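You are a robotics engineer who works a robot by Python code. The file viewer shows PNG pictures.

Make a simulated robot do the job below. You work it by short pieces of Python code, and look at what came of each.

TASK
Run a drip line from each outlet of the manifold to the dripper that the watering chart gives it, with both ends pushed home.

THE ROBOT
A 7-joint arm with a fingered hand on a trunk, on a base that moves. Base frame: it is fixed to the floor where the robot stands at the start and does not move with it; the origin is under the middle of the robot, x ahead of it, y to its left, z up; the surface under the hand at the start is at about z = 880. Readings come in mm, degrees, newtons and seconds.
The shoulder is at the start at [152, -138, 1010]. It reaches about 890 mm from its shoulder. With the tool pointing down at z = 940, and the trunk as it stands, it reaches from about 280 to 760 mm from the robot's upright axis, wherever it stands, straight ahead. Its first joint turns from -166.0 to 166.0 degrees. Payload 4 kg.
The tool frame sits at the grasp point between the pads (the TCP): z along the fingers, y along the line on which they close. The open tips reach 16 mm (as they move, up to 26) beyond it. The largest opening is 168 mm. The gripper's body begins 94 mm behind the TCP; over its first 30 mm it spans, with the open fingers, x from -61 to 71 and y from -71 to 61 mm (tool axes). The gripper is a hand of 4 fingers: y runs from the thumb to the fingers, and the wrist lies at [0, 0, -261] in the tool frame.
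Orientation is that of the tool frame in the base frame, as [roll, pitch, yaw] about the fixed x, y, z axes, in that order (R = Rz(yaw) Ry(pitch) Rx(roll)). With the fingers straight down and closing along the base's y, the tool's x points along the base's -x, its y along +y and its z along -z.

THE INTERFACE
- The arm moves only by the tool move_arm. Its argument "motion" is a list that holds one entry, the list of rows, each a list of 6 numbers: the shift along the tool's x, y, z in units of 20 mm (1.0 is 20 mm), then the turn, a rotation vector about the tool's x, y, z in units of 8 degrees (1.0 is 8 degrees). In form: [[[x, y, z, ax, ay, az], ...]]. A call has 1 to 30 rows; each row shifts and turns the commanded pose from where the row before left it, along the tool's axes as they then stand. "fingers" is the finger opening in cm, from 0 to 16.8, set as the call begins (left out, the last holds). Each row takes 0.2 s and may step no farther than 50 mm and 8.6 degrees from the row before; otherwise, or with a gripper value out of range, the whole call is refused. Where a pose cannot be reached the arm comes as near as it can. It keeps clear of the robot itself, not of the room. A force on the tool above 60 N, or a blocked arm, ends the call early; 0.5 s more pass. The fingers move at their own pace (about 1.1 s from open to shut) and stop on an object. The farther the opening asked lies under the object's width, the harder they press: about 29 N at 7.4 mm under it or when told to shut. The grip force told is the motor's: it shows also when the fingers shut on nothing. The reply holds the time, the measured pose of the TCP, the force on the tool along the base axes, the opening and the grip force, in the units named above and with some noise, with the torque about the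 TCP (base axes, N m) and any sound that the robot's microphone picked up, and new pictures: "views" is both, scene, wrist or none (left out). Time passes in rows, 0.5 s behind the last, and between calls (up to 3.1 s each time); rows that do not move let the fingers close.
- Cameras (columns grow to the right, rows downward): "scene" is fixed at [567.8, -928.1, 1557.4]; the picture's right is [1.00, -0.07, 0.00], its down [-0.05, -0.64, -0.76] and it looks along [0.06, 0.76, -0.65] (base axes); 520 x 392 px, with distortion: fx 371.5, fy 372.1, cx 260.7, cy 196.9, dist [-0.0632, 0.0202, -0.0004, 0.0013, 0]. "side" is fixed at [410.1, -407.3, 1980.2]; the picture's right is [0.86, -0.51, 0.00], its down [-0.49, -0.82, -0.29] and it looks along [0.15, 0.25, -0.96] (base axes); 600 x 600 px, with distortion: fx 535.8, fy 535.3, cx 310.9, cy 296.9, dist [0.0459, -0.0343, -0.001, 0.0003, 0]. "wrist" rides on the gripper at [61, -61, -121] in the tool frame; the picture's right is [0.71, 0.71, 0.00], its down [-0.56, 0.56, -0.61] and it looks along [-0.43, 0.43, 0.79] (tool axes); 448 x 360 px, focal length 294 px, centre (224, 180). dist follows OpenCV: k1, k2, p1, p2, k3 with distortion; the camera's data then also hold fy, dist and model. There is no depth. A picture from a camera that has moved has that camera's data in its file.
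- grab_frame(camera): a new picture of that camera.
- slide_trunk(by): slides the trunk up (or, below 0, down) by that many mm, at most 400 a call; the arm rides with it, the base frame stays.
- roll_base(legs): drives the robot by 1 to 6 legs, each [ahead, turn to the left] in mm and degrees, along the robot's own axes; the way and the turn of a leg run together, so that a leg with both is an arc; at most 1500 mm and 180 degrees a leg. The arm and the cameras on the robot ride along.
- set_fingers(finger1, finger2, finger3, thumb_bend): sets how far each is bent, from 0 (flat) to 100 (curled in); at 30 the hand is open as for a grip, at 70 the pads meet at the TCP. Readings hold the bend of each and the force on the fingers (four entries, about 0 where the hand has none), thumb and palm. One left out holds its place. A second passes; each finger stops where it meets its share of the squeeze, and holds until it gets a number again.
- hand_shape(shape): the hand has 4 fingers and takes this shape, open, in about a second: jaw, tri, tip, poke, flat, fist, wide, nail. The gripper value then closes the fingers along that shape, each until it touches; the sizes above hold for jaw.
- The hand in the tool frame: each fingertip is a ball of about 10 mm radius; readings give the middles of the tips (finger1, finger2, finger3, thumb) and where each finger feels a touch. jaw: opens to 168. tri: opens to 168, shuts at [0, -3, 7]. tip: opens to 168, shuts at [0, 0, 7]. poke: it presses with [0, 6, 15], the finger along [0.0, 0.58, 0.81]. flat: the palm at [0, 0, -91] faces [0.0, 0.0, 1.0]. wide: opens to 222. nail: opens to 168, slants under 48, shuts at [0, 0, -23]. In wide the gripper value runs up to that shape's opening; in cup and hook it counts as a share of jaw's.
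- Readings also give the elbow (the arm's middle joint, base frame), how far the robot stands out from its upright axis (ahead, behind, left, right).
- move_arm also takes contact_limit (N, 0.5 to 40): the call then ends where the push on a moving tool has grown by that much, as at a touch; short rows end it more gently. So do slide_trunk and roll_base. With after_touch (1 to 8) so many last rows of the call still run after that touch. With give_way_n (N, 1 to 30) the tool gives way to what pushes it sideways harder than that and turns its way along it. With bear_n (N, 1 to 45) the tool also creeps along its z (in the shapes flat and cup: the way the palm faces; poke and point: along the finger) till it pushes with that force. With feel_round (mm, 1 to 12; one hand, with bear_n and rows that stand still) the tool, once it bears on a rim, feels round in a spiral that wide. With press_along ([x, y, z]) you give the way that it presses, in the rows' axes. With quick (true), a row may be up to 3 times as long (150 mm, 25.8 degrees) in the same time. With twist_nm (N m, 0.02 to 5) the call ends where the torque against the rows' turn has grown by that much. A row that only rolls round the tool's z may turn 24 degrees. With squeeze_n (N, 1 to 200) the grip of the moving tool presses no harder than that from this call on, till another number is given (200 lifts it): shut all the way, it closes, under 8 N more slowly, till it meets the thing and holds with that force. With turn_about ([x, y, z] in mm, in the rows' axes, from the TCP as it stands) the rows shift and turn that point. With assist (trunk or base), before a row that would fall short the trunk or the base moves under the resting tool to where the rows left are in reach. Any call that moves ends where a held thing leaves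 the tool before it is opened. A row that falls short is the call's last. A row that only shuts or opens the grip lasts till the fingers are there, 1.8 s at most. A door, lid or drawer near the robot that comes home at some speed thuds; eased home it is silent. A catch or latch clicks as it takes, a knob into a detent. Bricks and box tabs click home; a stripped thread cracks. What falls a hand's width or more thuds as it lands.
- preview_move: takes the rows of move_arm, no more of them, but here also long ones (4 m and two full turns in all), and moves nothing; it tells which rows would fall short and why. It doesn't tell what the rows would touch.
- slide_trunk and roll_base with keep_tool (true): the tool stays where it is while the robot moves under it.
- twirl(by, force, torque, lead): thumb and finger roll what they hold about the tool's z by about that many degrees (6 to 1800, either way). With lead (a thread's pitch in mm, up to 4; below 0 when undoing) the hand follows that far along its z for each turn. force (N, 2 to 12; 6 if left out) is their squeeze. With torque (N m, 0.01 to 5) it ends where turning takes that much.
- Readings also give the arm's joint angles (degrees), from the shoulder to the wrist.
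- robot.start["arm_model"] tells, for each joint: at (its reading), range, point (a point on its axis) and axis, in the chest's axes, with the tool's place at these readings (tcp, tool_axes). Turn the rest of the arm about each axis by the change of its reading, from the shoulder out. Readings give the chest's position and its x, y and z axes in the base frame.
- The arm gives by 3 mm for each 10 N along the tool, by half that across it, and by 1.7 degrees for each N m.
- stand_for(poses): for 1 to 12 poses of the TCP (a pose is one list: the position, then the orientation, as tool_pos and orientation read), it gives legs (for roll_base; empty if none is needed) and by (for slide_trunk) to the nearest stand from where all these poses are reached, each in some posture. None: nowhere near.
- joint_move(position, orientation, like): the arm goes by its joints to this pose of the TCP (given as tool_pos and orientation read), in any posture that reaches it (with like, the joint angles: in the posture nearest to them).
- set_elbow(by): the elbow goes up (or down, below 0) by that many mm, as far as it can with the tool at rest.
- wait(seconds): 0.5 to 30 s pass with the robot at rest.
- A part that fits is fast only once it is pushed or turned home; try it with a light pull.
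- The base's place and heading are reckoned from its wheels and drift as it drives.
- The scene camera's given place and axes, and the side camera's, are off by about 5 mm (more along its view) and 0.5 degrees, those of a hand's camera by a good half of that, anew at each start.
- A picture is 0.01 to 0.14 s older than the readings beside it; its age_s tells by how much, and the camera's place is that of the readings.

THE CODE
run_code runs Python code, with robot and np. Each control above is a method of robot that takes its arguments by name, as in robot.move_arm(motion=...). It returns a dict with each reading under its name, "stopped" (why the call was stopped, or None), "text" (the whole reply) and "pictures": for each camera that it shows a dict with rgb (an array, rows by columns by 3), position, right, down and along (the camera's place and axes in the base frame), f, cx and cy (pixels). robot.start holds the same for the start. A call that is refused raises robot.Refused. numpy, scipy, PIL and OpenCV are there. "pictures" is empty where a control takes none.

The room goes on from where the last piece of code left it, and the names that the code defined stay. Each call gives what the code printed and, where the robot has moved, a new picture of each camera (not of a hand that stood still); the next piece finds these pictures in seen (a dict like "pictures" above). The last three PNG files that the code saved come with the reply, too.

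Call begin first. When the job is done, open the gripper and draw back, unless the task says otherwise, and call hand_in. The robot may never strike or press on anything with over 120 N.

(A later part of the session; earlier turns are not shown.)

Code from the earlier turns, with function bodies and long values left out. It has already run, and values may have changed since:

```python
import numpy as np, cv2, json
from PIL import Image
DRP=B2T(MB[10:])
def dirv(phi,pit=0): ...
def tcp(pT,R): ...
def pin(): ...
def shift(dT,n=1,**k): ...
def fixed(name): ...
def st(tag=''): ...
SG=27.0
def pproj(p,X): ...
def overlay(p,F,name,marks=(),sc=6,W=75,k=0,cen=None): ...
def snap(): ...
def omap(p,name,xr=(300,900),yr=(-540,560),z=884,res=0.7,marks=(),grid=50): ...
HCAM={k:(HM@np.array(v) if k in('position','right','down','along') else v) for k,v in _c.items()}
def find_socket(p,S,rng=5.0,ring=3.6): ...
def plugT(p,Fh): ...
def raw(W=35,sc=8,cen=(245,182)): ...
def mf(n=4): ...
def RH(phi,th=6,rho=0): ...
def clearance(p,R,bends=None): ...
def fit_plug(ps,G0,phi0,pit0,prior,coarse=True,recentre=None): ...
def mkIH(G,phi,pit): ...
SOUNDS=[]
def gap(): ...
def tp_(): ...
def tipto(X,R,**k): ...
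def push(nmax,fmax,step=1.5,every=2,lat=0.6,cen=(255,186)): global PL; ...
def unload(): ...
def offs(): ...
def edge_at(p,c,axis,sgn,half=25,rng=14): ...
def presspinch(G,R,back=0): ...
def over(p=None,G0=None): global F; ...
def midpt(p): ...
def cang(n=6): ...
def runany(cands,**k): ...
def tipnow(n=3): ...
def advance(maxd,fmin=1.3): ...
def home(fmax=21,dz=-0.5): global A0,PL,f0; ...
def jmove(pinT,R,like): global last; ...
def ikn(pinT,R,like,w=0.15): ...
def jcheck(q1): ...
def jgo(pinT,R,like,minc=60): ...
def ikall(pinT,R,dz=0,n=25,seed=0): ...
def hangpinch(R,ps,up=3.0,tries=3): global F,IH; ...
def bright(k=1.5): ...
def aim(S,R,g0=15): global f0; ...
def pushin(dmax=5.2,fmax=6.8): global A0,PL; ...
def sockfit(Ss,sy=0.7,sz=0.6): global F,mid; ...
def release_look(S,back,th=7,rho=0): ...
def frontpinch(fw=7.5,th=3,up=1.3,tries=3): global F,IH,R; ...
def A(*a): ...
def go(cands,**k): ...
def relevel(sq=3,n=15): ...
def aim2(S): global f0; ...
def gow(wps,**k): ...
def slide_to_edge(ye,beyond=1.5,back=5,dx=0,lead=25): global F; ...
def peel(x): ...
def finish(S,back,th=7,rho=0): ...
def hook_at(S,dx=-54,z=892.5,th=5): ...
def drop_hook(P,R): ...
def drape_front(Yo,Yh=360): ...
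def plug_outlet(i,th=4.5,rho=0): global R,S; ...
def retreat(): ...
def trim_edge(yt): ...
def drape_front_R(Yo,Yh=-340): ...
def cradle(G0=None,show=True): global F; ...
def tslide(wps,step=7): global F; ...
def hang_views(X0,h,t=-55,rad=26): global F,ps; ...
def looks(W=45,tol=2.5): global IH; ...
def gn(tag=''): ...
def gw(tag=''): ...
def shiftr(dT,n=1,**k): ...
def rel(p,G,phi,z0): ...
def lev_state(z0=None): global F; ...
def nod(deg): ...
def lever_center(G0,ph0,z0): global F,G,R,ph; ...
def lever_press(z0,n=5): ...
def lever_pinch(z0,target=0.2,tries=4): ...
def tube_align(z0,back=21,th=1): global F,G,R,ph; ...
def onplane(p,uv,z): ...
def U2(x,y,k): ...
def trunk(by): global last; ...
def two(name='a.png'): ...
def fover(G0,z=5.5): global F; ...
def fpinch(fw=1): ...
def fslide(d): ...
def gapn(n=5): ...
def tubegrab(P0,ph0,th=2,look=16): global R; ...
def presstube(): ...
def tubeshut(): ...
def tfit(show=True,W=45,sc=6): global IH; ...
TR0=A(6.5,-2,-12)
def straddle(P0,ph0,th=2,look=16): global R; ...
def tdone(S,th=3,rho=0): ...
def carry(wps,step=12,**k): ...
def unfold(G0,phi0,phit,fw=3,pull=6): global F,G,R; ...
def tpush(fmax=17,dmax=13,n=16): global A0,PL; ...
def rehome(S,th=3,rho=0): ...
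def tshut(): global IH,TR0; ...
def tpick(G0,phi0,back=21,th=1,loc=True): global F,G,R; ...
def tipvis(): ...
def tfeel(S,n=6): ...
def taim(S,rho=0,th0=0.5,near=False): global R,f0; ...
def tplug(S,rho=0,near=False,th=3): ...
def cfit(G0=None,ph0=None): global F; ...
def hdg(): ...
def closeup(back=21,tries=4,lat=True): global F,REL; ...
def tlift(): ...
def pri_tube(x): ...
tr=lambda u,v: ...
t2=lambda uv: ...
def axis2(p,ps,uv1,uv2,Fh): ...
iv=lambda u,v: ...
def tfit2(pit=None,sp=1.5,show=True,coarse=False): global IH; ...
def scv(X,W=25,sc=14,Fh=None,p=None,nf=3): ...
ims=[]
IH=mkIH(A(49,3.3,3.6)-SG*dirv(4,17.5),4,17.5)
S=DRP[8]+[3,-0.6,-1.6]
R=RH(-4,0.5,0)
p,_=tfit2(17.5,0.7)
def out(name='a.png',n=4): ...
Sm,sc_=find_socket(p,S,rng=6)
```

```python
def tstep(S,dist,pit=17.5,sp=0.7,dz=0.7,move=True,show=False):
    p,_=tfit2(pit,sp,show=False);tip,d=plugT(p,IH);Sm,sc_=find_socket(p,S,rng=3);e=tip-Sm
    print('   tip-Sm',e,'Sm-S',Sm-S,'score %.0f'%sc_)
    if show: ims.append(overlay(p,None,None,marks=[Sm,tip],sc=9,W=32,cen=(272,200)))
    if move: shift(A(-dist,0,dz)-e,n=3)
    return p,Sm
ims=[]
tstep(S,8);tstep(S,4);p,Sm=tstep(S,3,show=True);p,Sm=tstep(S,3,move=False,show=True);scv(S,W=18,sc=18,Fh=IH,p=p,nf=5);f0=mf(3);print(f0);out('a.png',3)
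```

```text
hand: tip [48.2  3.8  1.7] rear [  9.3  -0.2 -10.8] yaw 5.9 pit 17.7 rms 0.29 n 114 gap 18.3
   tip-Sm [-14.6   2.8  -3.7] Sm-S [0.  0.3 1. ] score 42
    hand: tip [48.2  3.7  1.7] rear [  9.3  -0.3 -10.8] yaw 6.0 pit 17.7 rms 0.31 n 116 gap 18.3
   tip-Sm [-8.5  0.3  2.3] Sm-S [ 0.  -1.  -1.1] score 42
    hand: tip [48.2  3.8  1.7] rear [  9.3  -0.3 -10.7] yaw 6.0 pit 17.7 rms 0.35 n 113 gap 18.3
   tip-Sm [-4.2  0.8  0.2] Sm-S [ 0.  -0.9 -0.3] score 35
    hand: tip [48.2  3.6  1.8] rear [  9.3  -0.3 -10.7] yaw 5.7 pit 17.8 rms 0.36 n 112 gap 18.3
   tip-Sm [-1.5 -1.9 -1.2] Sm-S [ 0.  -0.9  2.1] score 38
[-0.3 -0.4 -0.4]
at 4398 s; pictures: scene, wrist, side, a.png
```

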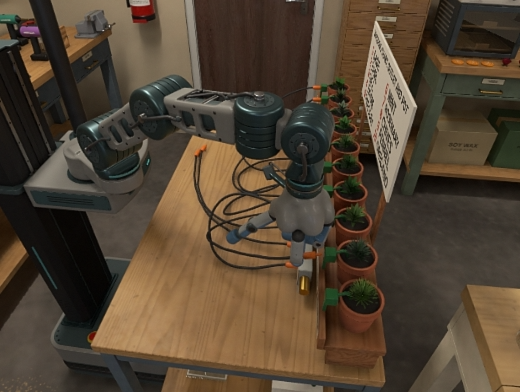

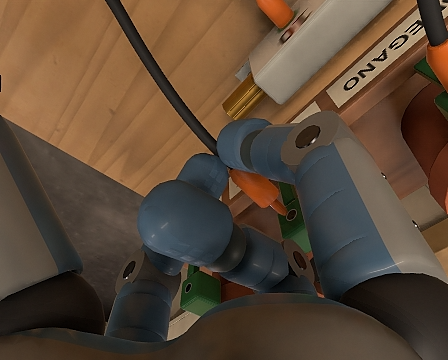

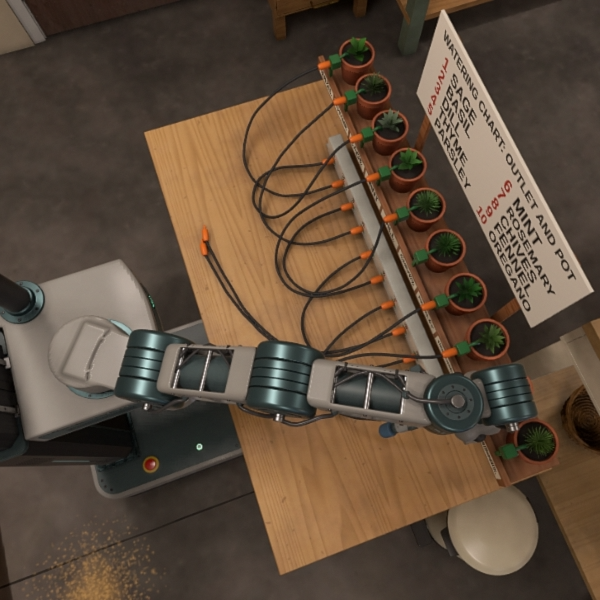

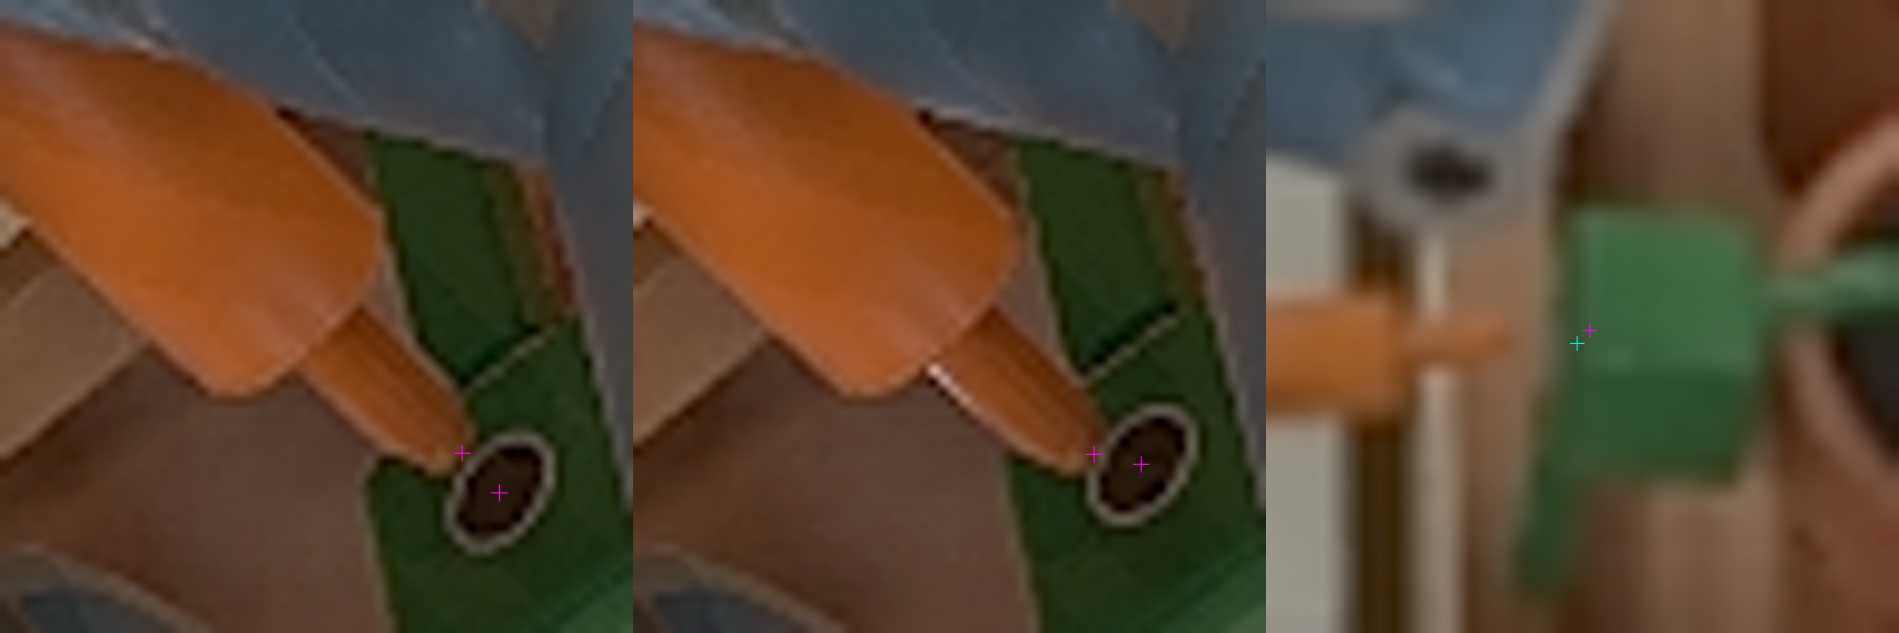

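```python
st();ims=[]
ray=(Sm-p['position']);ray/=ray[0];S2=Sm+3.0*ray;print(S2-S)
p,Sm=tstep(S2,3);p,Sm=tstep(S2,1.5);p,Sm=tstep(S2,1,move=False,show=True);scv(S,W=18,sc=18,Fh=IH,p=p,nf=5);print(mf(3)-f0);st();out('a.png',3)
```

```text
pin [ 749.4 -326.  1011. ] F [-0.3 -0.4 -0.4] bend [70.0, 100.0, 70.0, 0.0] ff [0.1, 0.0, 0.0, 0.0, 0.1, 0.0] j [37, -8, 49, 42, -20, 89, -5] chest 1100.6  
[ 3.  -2.7 -1.2]
    hand: tip [48.2  3.6  1.8] rear [  9.3  -0.2 -10.7] yaw 5.7 pit 17.8 rms 0.35 n 113 gap 18.3
   tip-Sm [-4.5 -0.2  2.1] Sm-S [0. 0. 0.] score 40
    hand: tip [48.1  3.3  1.7] rear [  9.2  -0.2 -10.8] yaw 5.2 pit 17.7 rms 0.33 n 109 gap 18.3
   tip-Sm [-3.6  0.3  2.3] Sm-S [ 0.   0.6 -0.4] score 34
    hand: tip [48.   2.8  1.6] rear [  9.1  -0.3 -10.8] yaw 4.6 pit 17.7 rms 0.32 n 106 gap 18.3
   tip-Sm [-1.9 -0.7 -0.4] Sm-S [ 0.   0.  -1.4] score 35
[-0.8  0.7  0.1]
 pin [ 754.5 -327.  1006.8] F [-1.1  0.3 -0.3] bend [70.0, 100.0, 70.0, 0.0] ff [0.1, 0.0, 0.1, 0.0, 0.1, 0.1] j [36, -6, 50, 41, -21, 89, -5] chest 1101.9
at 4402 s; pictures: scene, wrist, side, a.png
```

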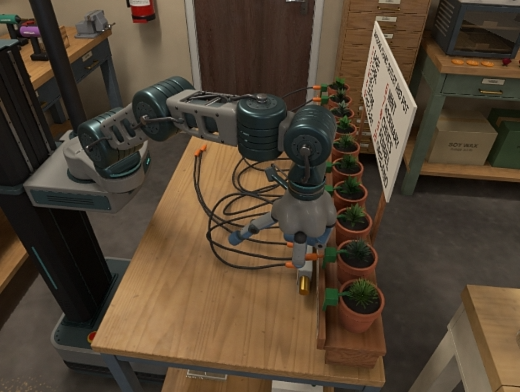

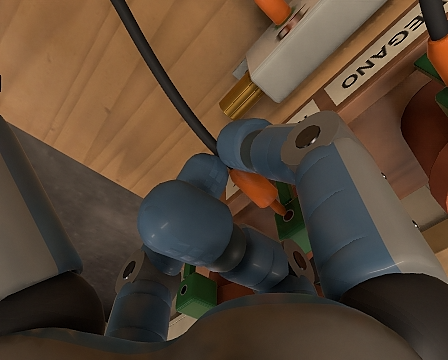

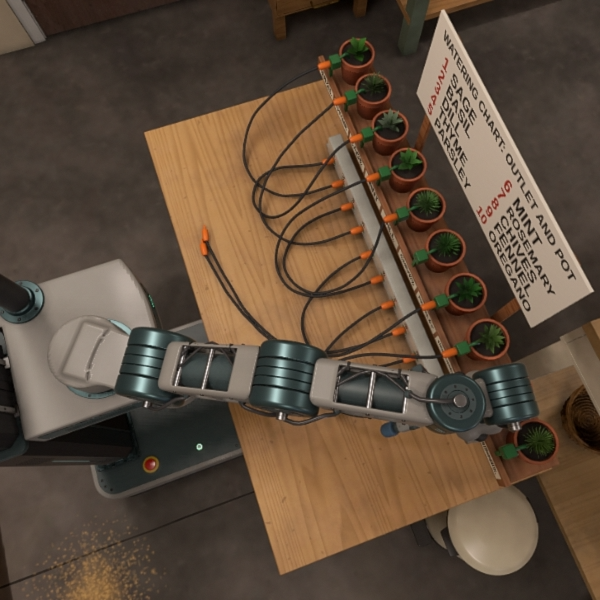

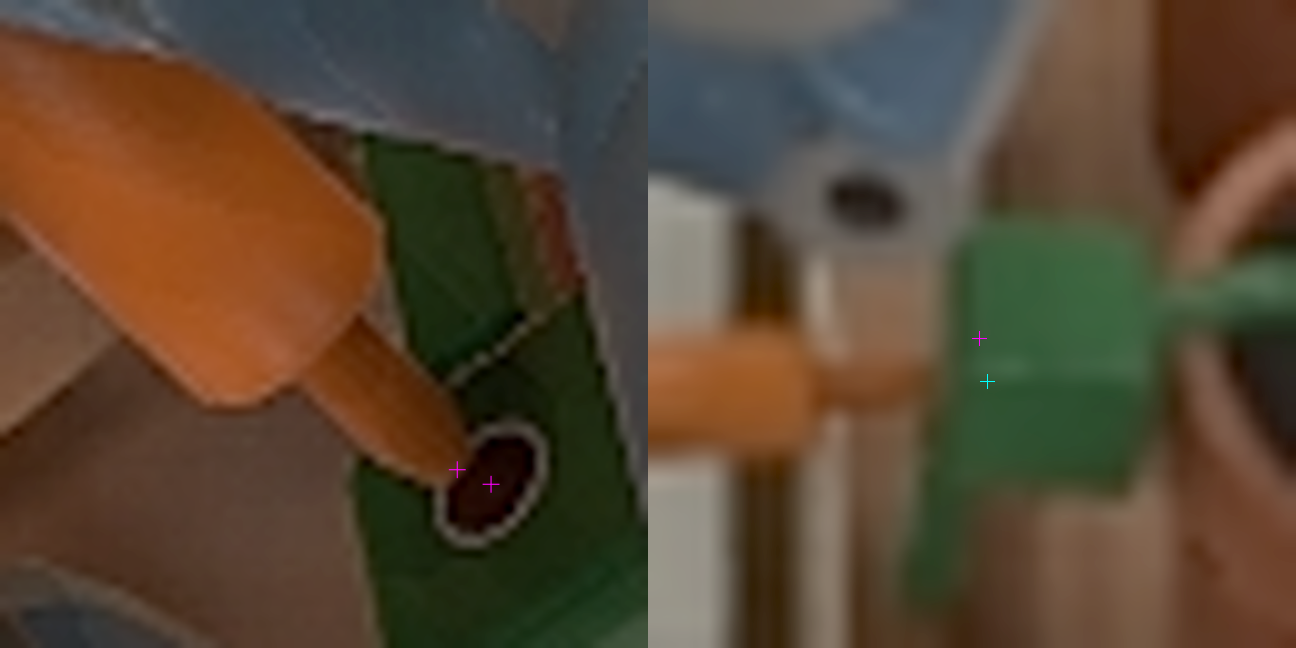

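```python
ims=[]
scv(DRP[7]+[3,-0.6,-1.6],W=18,sc=18,nf=8);scv(S,W=18,sc=18,nf=8);out('a.png',3)
```

```text
at 4402 s; pictures: a.png
```

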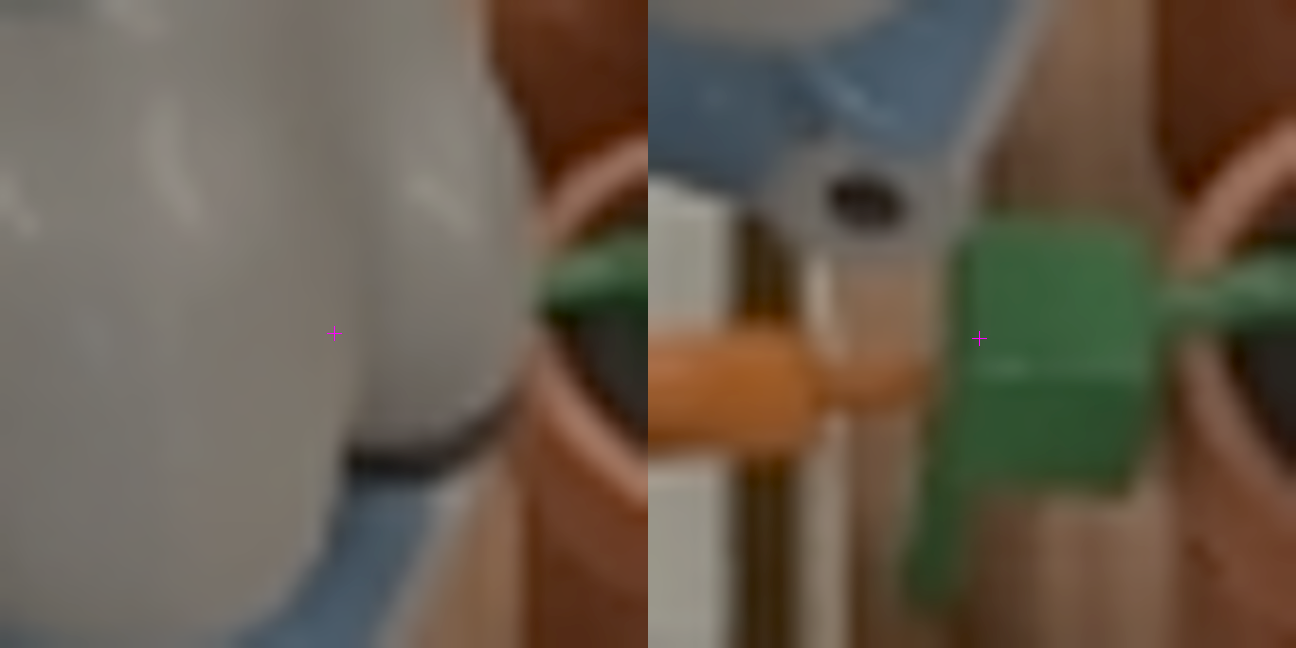

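```python
ims=[]
shift([-0.5,1.3,2.0],n=3);print(mf(3)-f0);raw(32,9,(272,200));scv(S,W=18,sc=18,nf=5)
shift([1.5,0,0],n=3);print(mf(3)-f0);raw(32,9,(272,200));scv(S,W=18,sc=18,nf=5);st();out('a.png',4)
```

```text
[-0.1  0.9  0.3]
[0.2 0.9 0.2]
 pin [ 755.  -325.2 1009.1] F [ 0.2 -0.  -0.2] bend [70.0, 100.0, 70.0, 0.0] ff [0.2, 0.0, 0.1, 0.1, 0.0, 0.1] j [34, -4, 50, 41, -19, 89, -7] chest 1101.9
at 4406 s; pictures: scene, wrist, side, a.png
```

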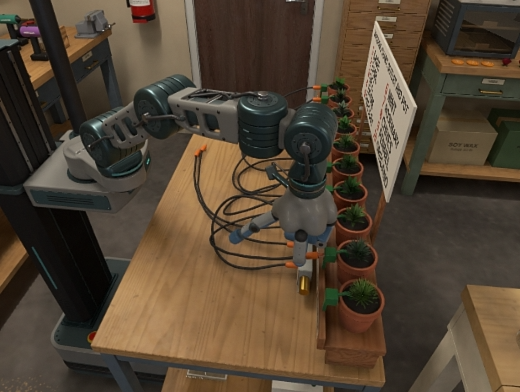

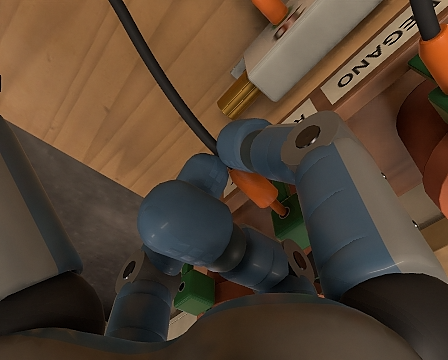

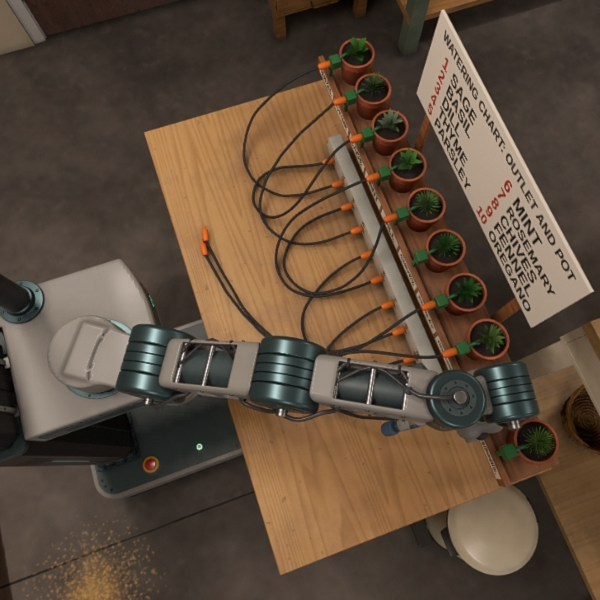

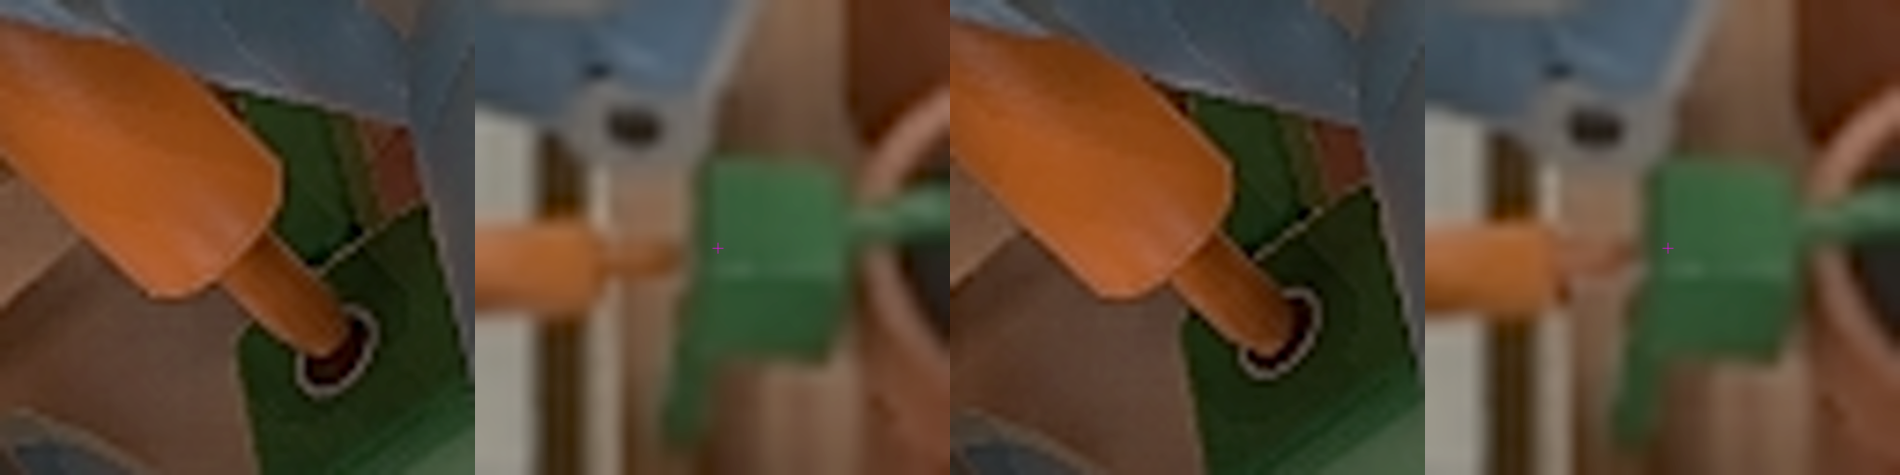

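```python
ims=[];f0=mf(3)
for i in range(4):
    shift([1.3,0,0.2],n=3);f=mf(3)-f0;print(i,f,pin().round(1),gap()[0]);raw(32,9,(272,200))
    if f[0]<-1.3: break
scv(S,W=18,sc=18,nf=5);out('a.png',4)
```

```text
0 [-0.1 -0.2  0.2] [ 755.5 -325.6 1010.8] 18.3
1 [-1.3 -0.3  0.1] [ 757.  -324.7 1009.6] 18.3
at 4411 s; pictures: scene, wrist, side, a.png
```

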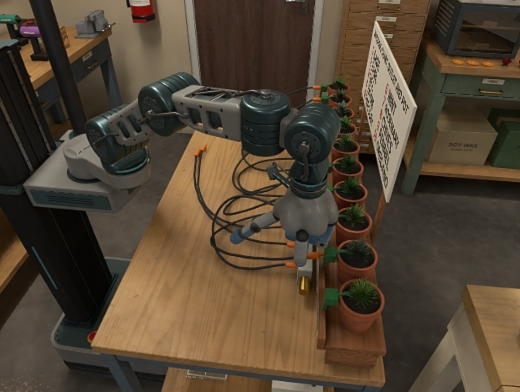

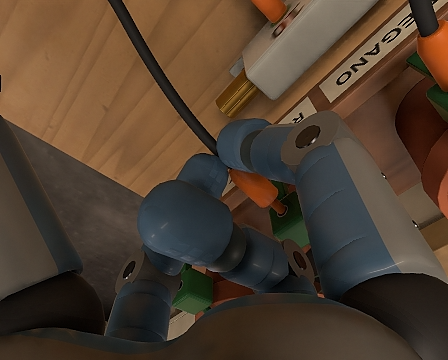

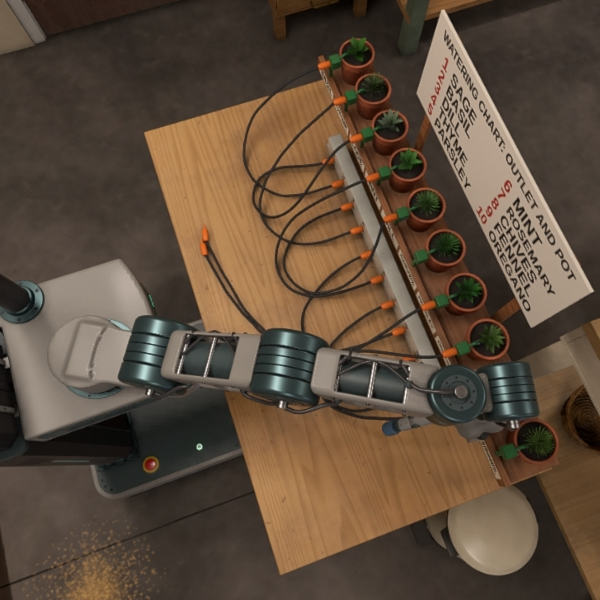

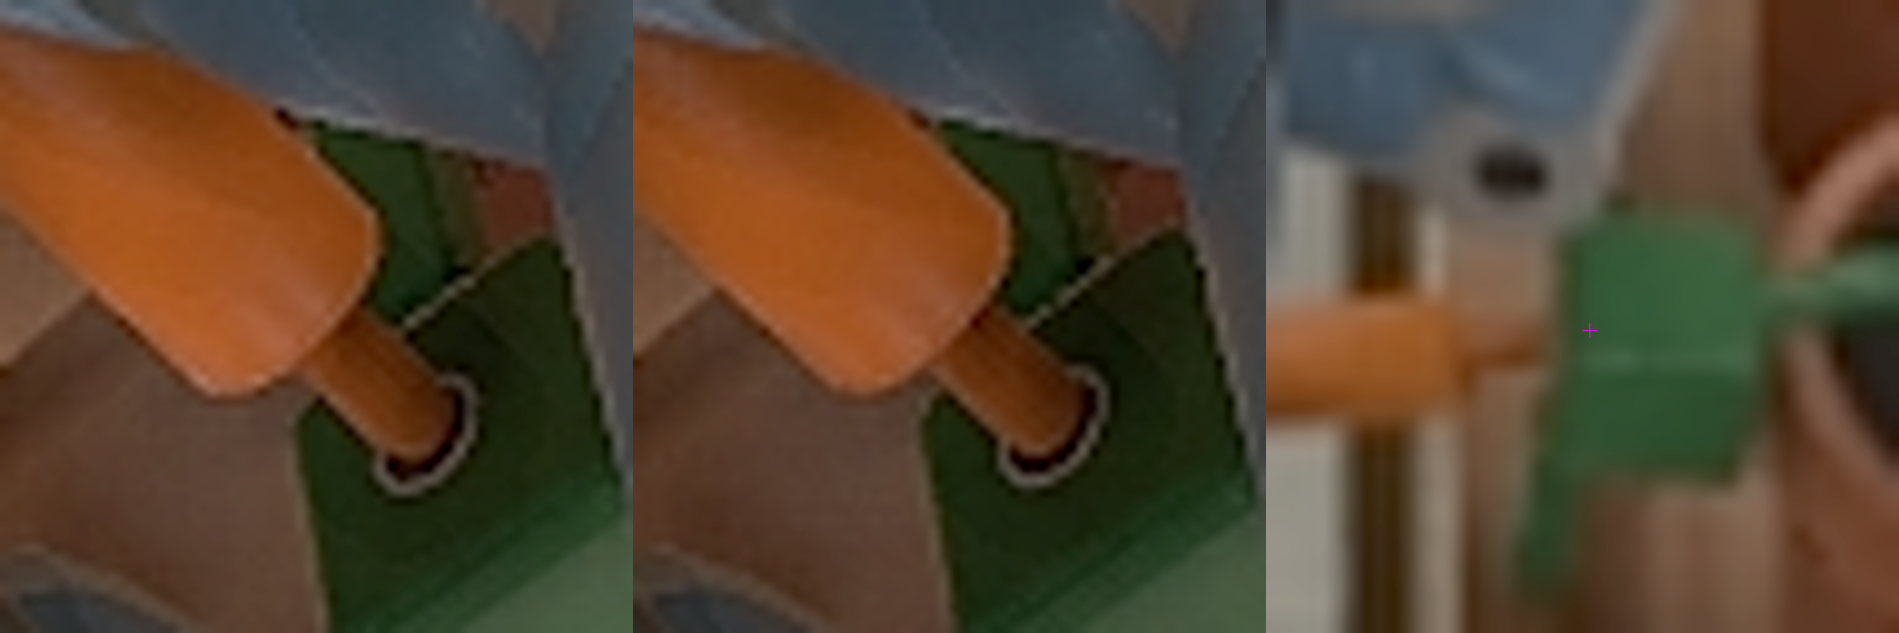

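```python
ims=[];a0=pin()
for i in range(3):
    shift([0.1,0,2],n=3);f=mf(2)-f0;print(i,f,(pin()-a0).round(1),gap()[0]);raw(40,8,(262,192))
    if f[0]>-0.4 or f[2]<-4: break
scv(S,W=24,sc=14,nf=5);out('a.png',4)
```

```text
0 [-0.8  0.1 -0.3] [-2.2 -0.6  2.2] 18.3
1 [-0.9  0.  -0.4] [-0.8 -0.5  3. ] 18.3
2 [-0.6 -0.2  0.1] [-2.4  0.1  5.4] 18.3
at 4417 s; pictures: scene, wrist, side, a.png
```

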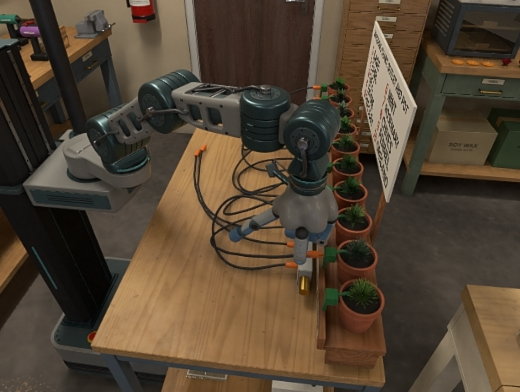

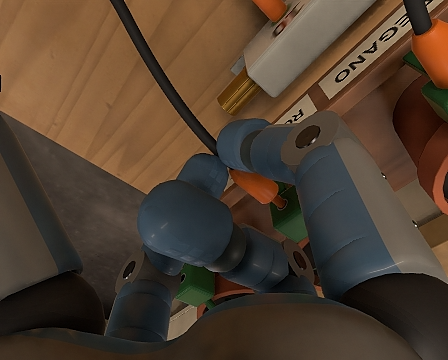

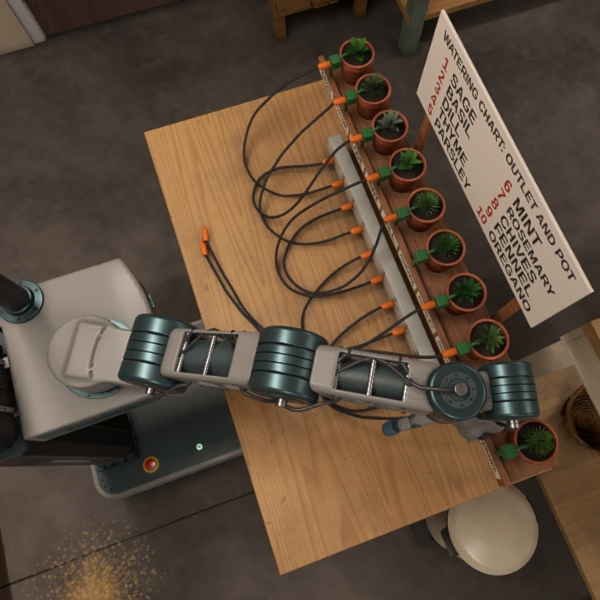

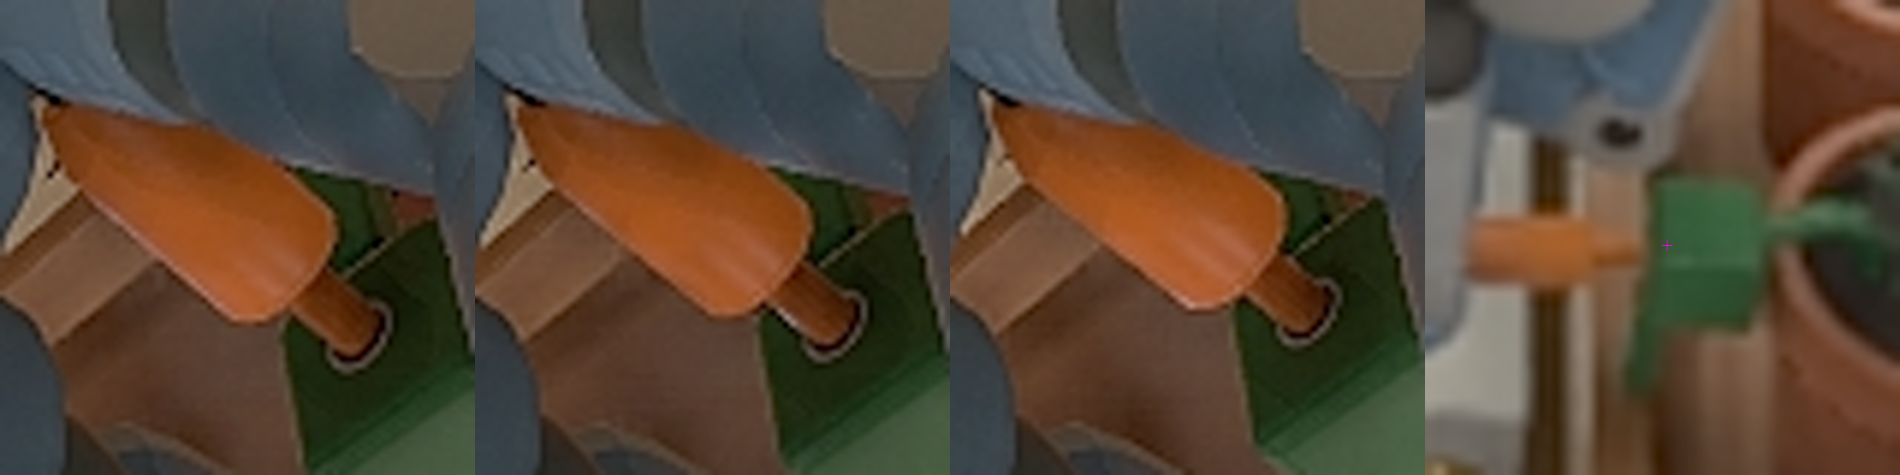

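```python
ims=[]
for i in range(2):
    shift([0.6,0,1.8],n=3);f=mf(2)-f0;print(i,f,(pin()-a0).round(1),gap()[0])
raw(40,8,(262,192));scv(S,W=24,sc=14,nf=5)
shift([2.5,0,0],n=4);f=mf(2)-f0;print(f,(pin()-a0).round(1),gap()[0]);raw(40,8,(262,192));scv(S,W=24,sc=14,nf=5);st();out('a.png',4)
```

```text
0 [-0.7  0.3  0.1] [-1.3 -1.2  7.7] 18.3
1 [-1.5  0.2  0. ] [-2.3 -0.4 10.6] 18.3
[-4.1  0.  -0.2] [ 2.7 -1.3  9.7] 18.3
 pin [ 759.8 -325.9 1019.2] F [-4.3  0.1 -0.3] bend [70.0, 100.0, 70.0, 0.0] ff [0.6, 0.1, 0.0, 0.0, 0.0, 0.0] j [35, -9, 52, 34, 9, 93, -30] chest 1101.0
at 4422 s; pictures: scene, wrist, side, a.png
```

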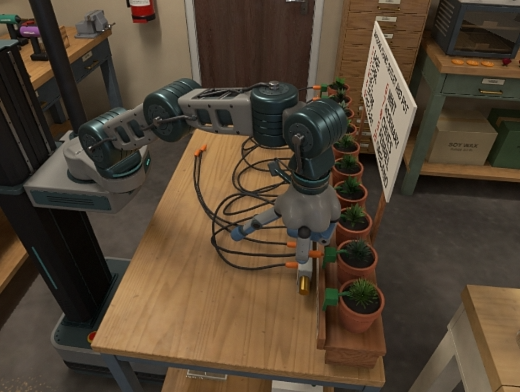

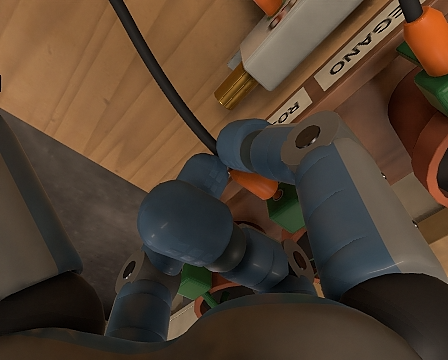

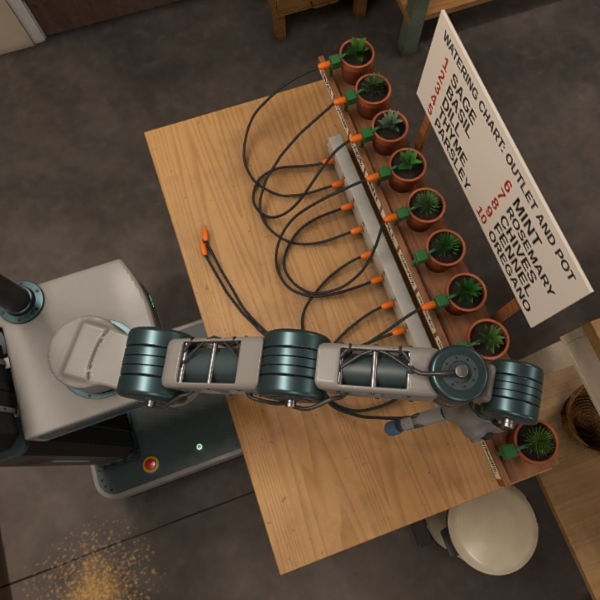

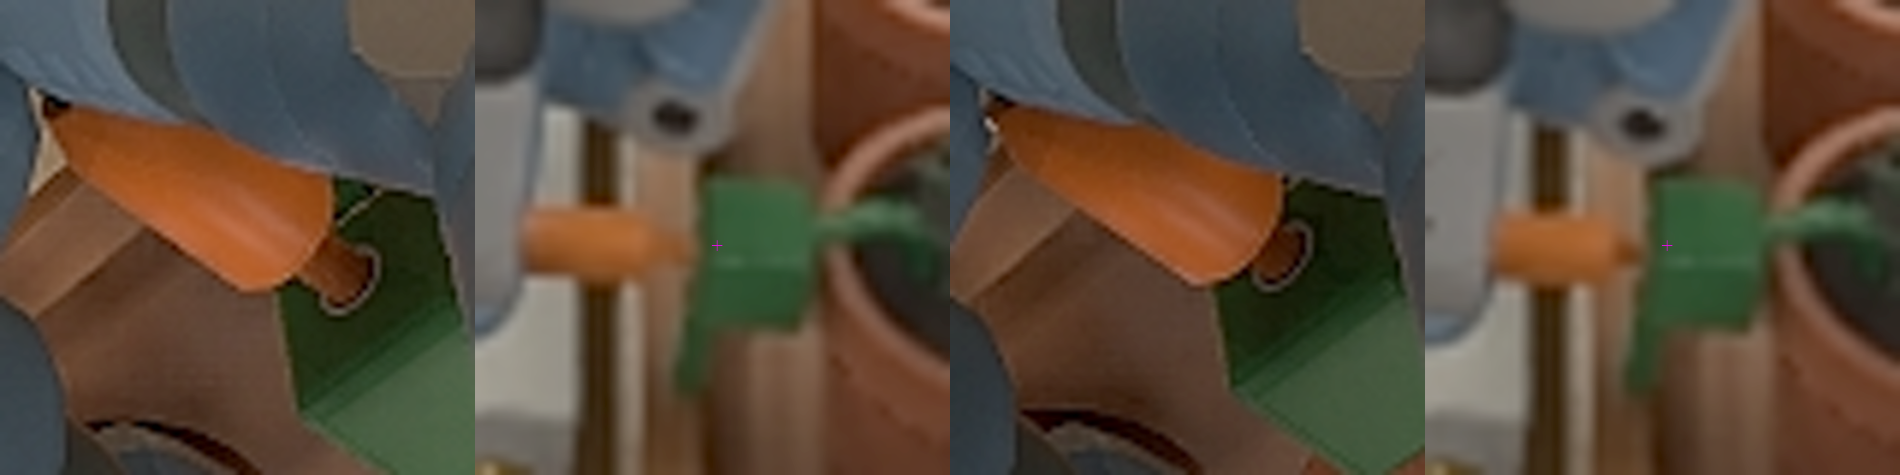

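```python
ims=[]
ok=tpush(dmax=9);print(ok,SOUNDS[-2:]);scv(S,W=24,sc=14,nf=5);st();out('a.png',3)
```

```text
in [-0.7 -0.2  1.9] F [-6.  -0.3 -0.2] 18.3 [0.9, 0.0]
  in [ 0.9 -0.1 -0.5] F [-6.8  0.2  0.1] 18.3 [1.3, 0.0]
  in [ 2.4 -0.6 -0. ] F [-9.3  0.2  0.2] 18.3 [2.2, 0.0]
  in [ 2.8 -0.4 -0.1] F [-10.6   0.1   0. ] 18.3 [2.3, 0.3]
   >> heard: snap
  in [4.1 0.8 1.1] F [-8.1  0.2  0.5] 18.3 [1.5, 0.1]
True [(4310.1, 'heard: snap'), (4431.6, 'heard: snap')]
 pin [ 763.9 -325.2 1020.4] F [-8.2  0.1 -0.1] bend [70.0, 100.0, 70.0, 0.0] ff [1.4, 0.0, 0.2, 0.1, 0.0, 0.1] j [34, -8, 55, 30, 7, 94, -29] chest 1105.8
at 4433 s; pictures: scene, wrist, side, a.png
```

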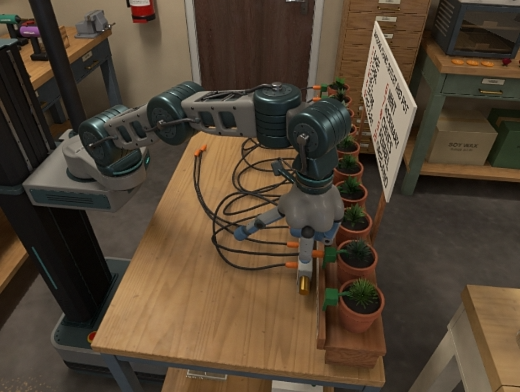

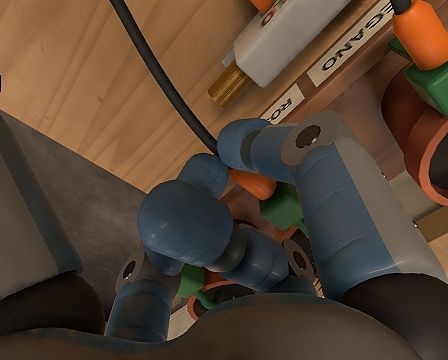

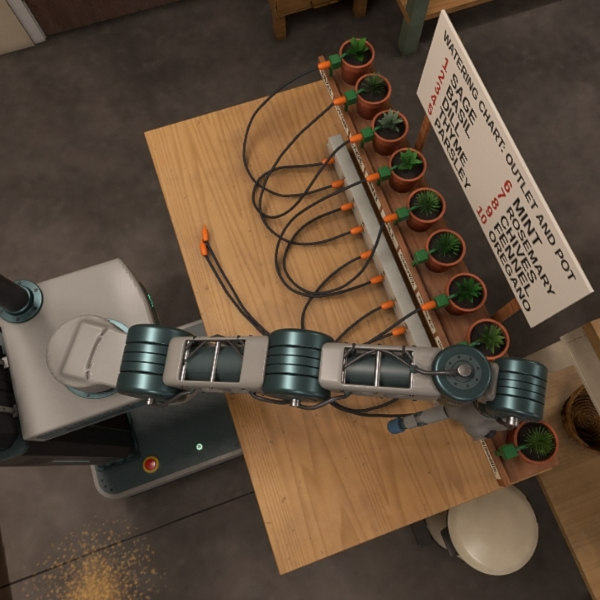

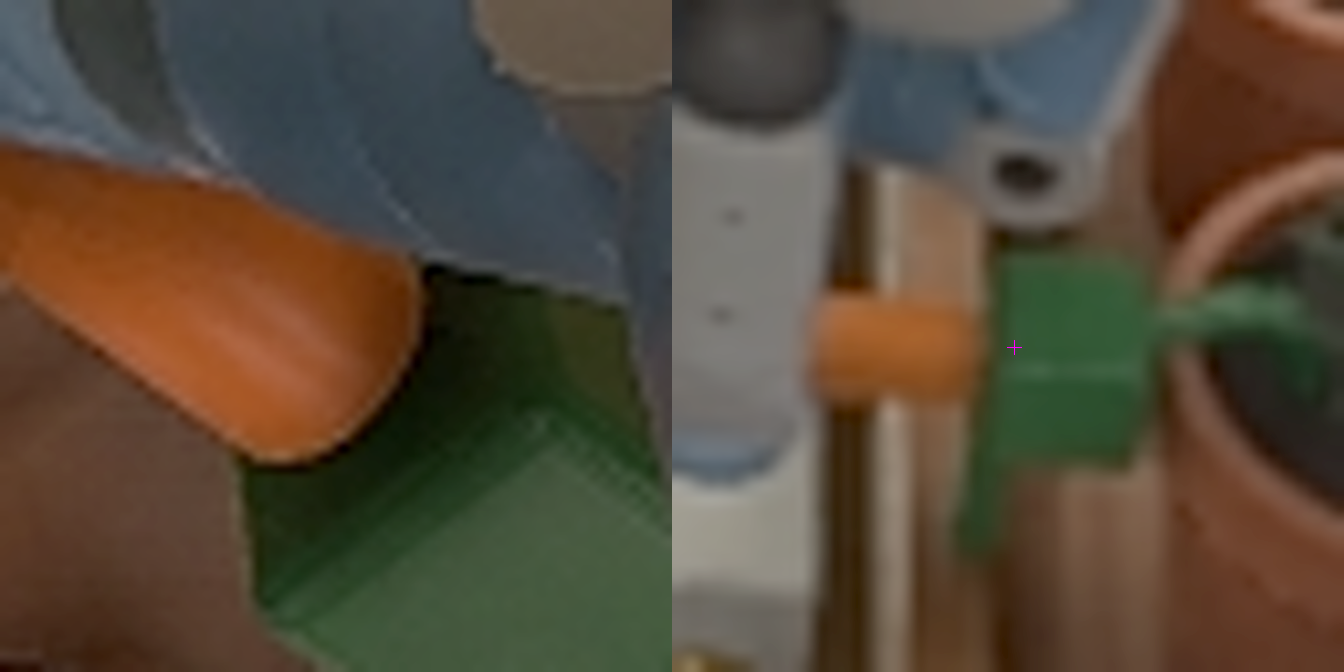

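```python
ims=[]
tdone(S,3,0);scv(S,W=24,sc=14,nf=5)
shift([-20,0,40],n=5,contact_limit=3);st();out('a.png',3)
```

```text
G [ 785.2 -324.1 1019.1] phi -0.5 pit 0.2 rms 0.13 n 96
G-mid [ 27.3  -0.  -14.2]
G-S [-15.6  -0.1  -0.1]
 pin [ 737.  -324.8 1070.9] F [-0.2 -0.4 -0.7] bend [62.0, 100.0, 62.0, 0.0] ff [0.0, 0.1, 0.0, 0.0, 0.0, 0.0] j [42, -17, 44, 38, 12, 95, -36] chest 1104.5  
at 4440 s; pictures: scene, wrist, side, a.png
```

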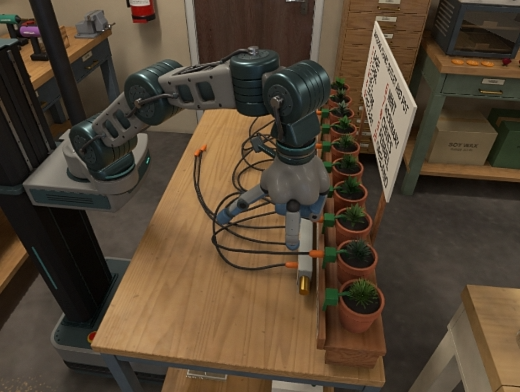

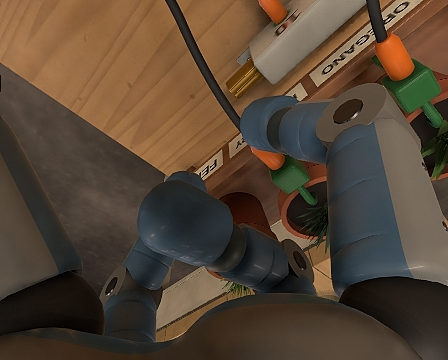

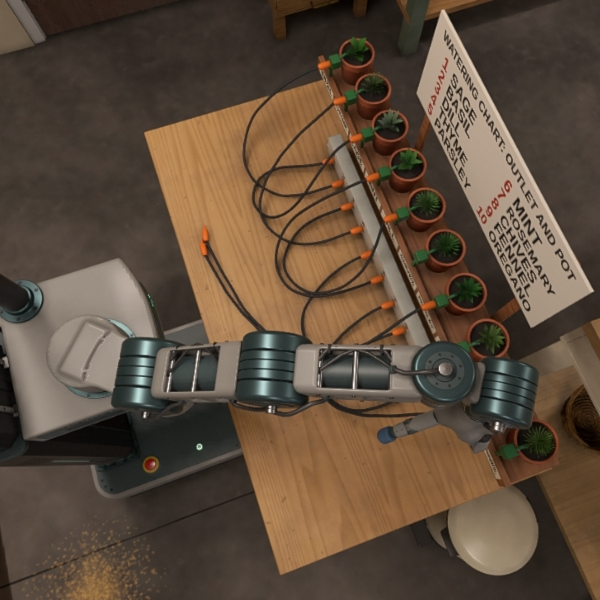

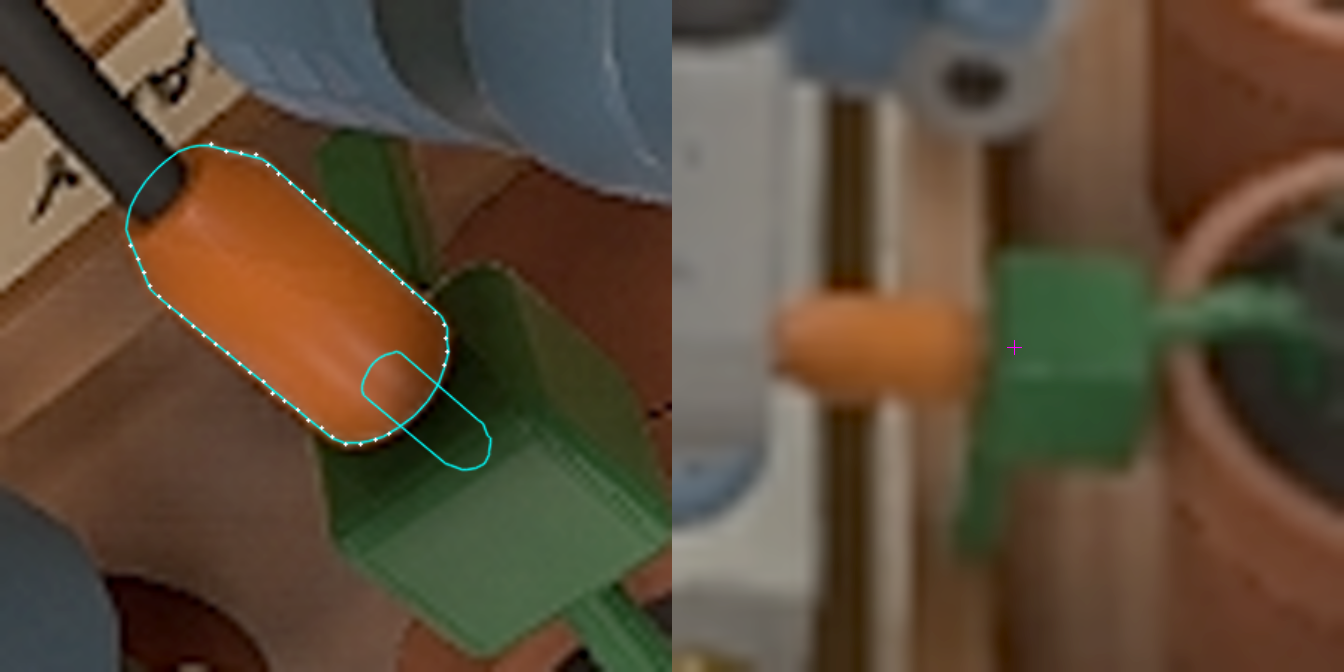

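```python
ims=[]
go([(A(700,-300,1100),RH(0,4)),(A(620,-150,1110),RH(15,5))]);st()
jgo(A(490,130,1060),RH(75,2),[45,-90,0,110,0,70,-30],minc=80);st()
omap(fixed('side'),'a.png',(340,860),(-520,520),0.8)
```

```text
pin [ 622.  -151.2 1111.1] F [ 0.5 -0.2  0.4] bend [62.0, 100.0, 62.0, 0.0] ff [0.0, 0.1, 0.1, 0.0, 0.0, 0.0] j [84, -94, 29, 55, 50, 91, -56] chest 1104.5  
 pin [ 490.6  131.3 1061.2] F [ 0.3 -0.3  0.3] bend [62.0, 100.0, 62.0, 0.0] ff [0.1, 0.0, 0.0, 0.1, 0.1, 0.1] j [52, -100, 3, 101, -3, 74, -24] chest 1105.5  
at 4444 s; pictures: scene, wrist, side, a.png
```

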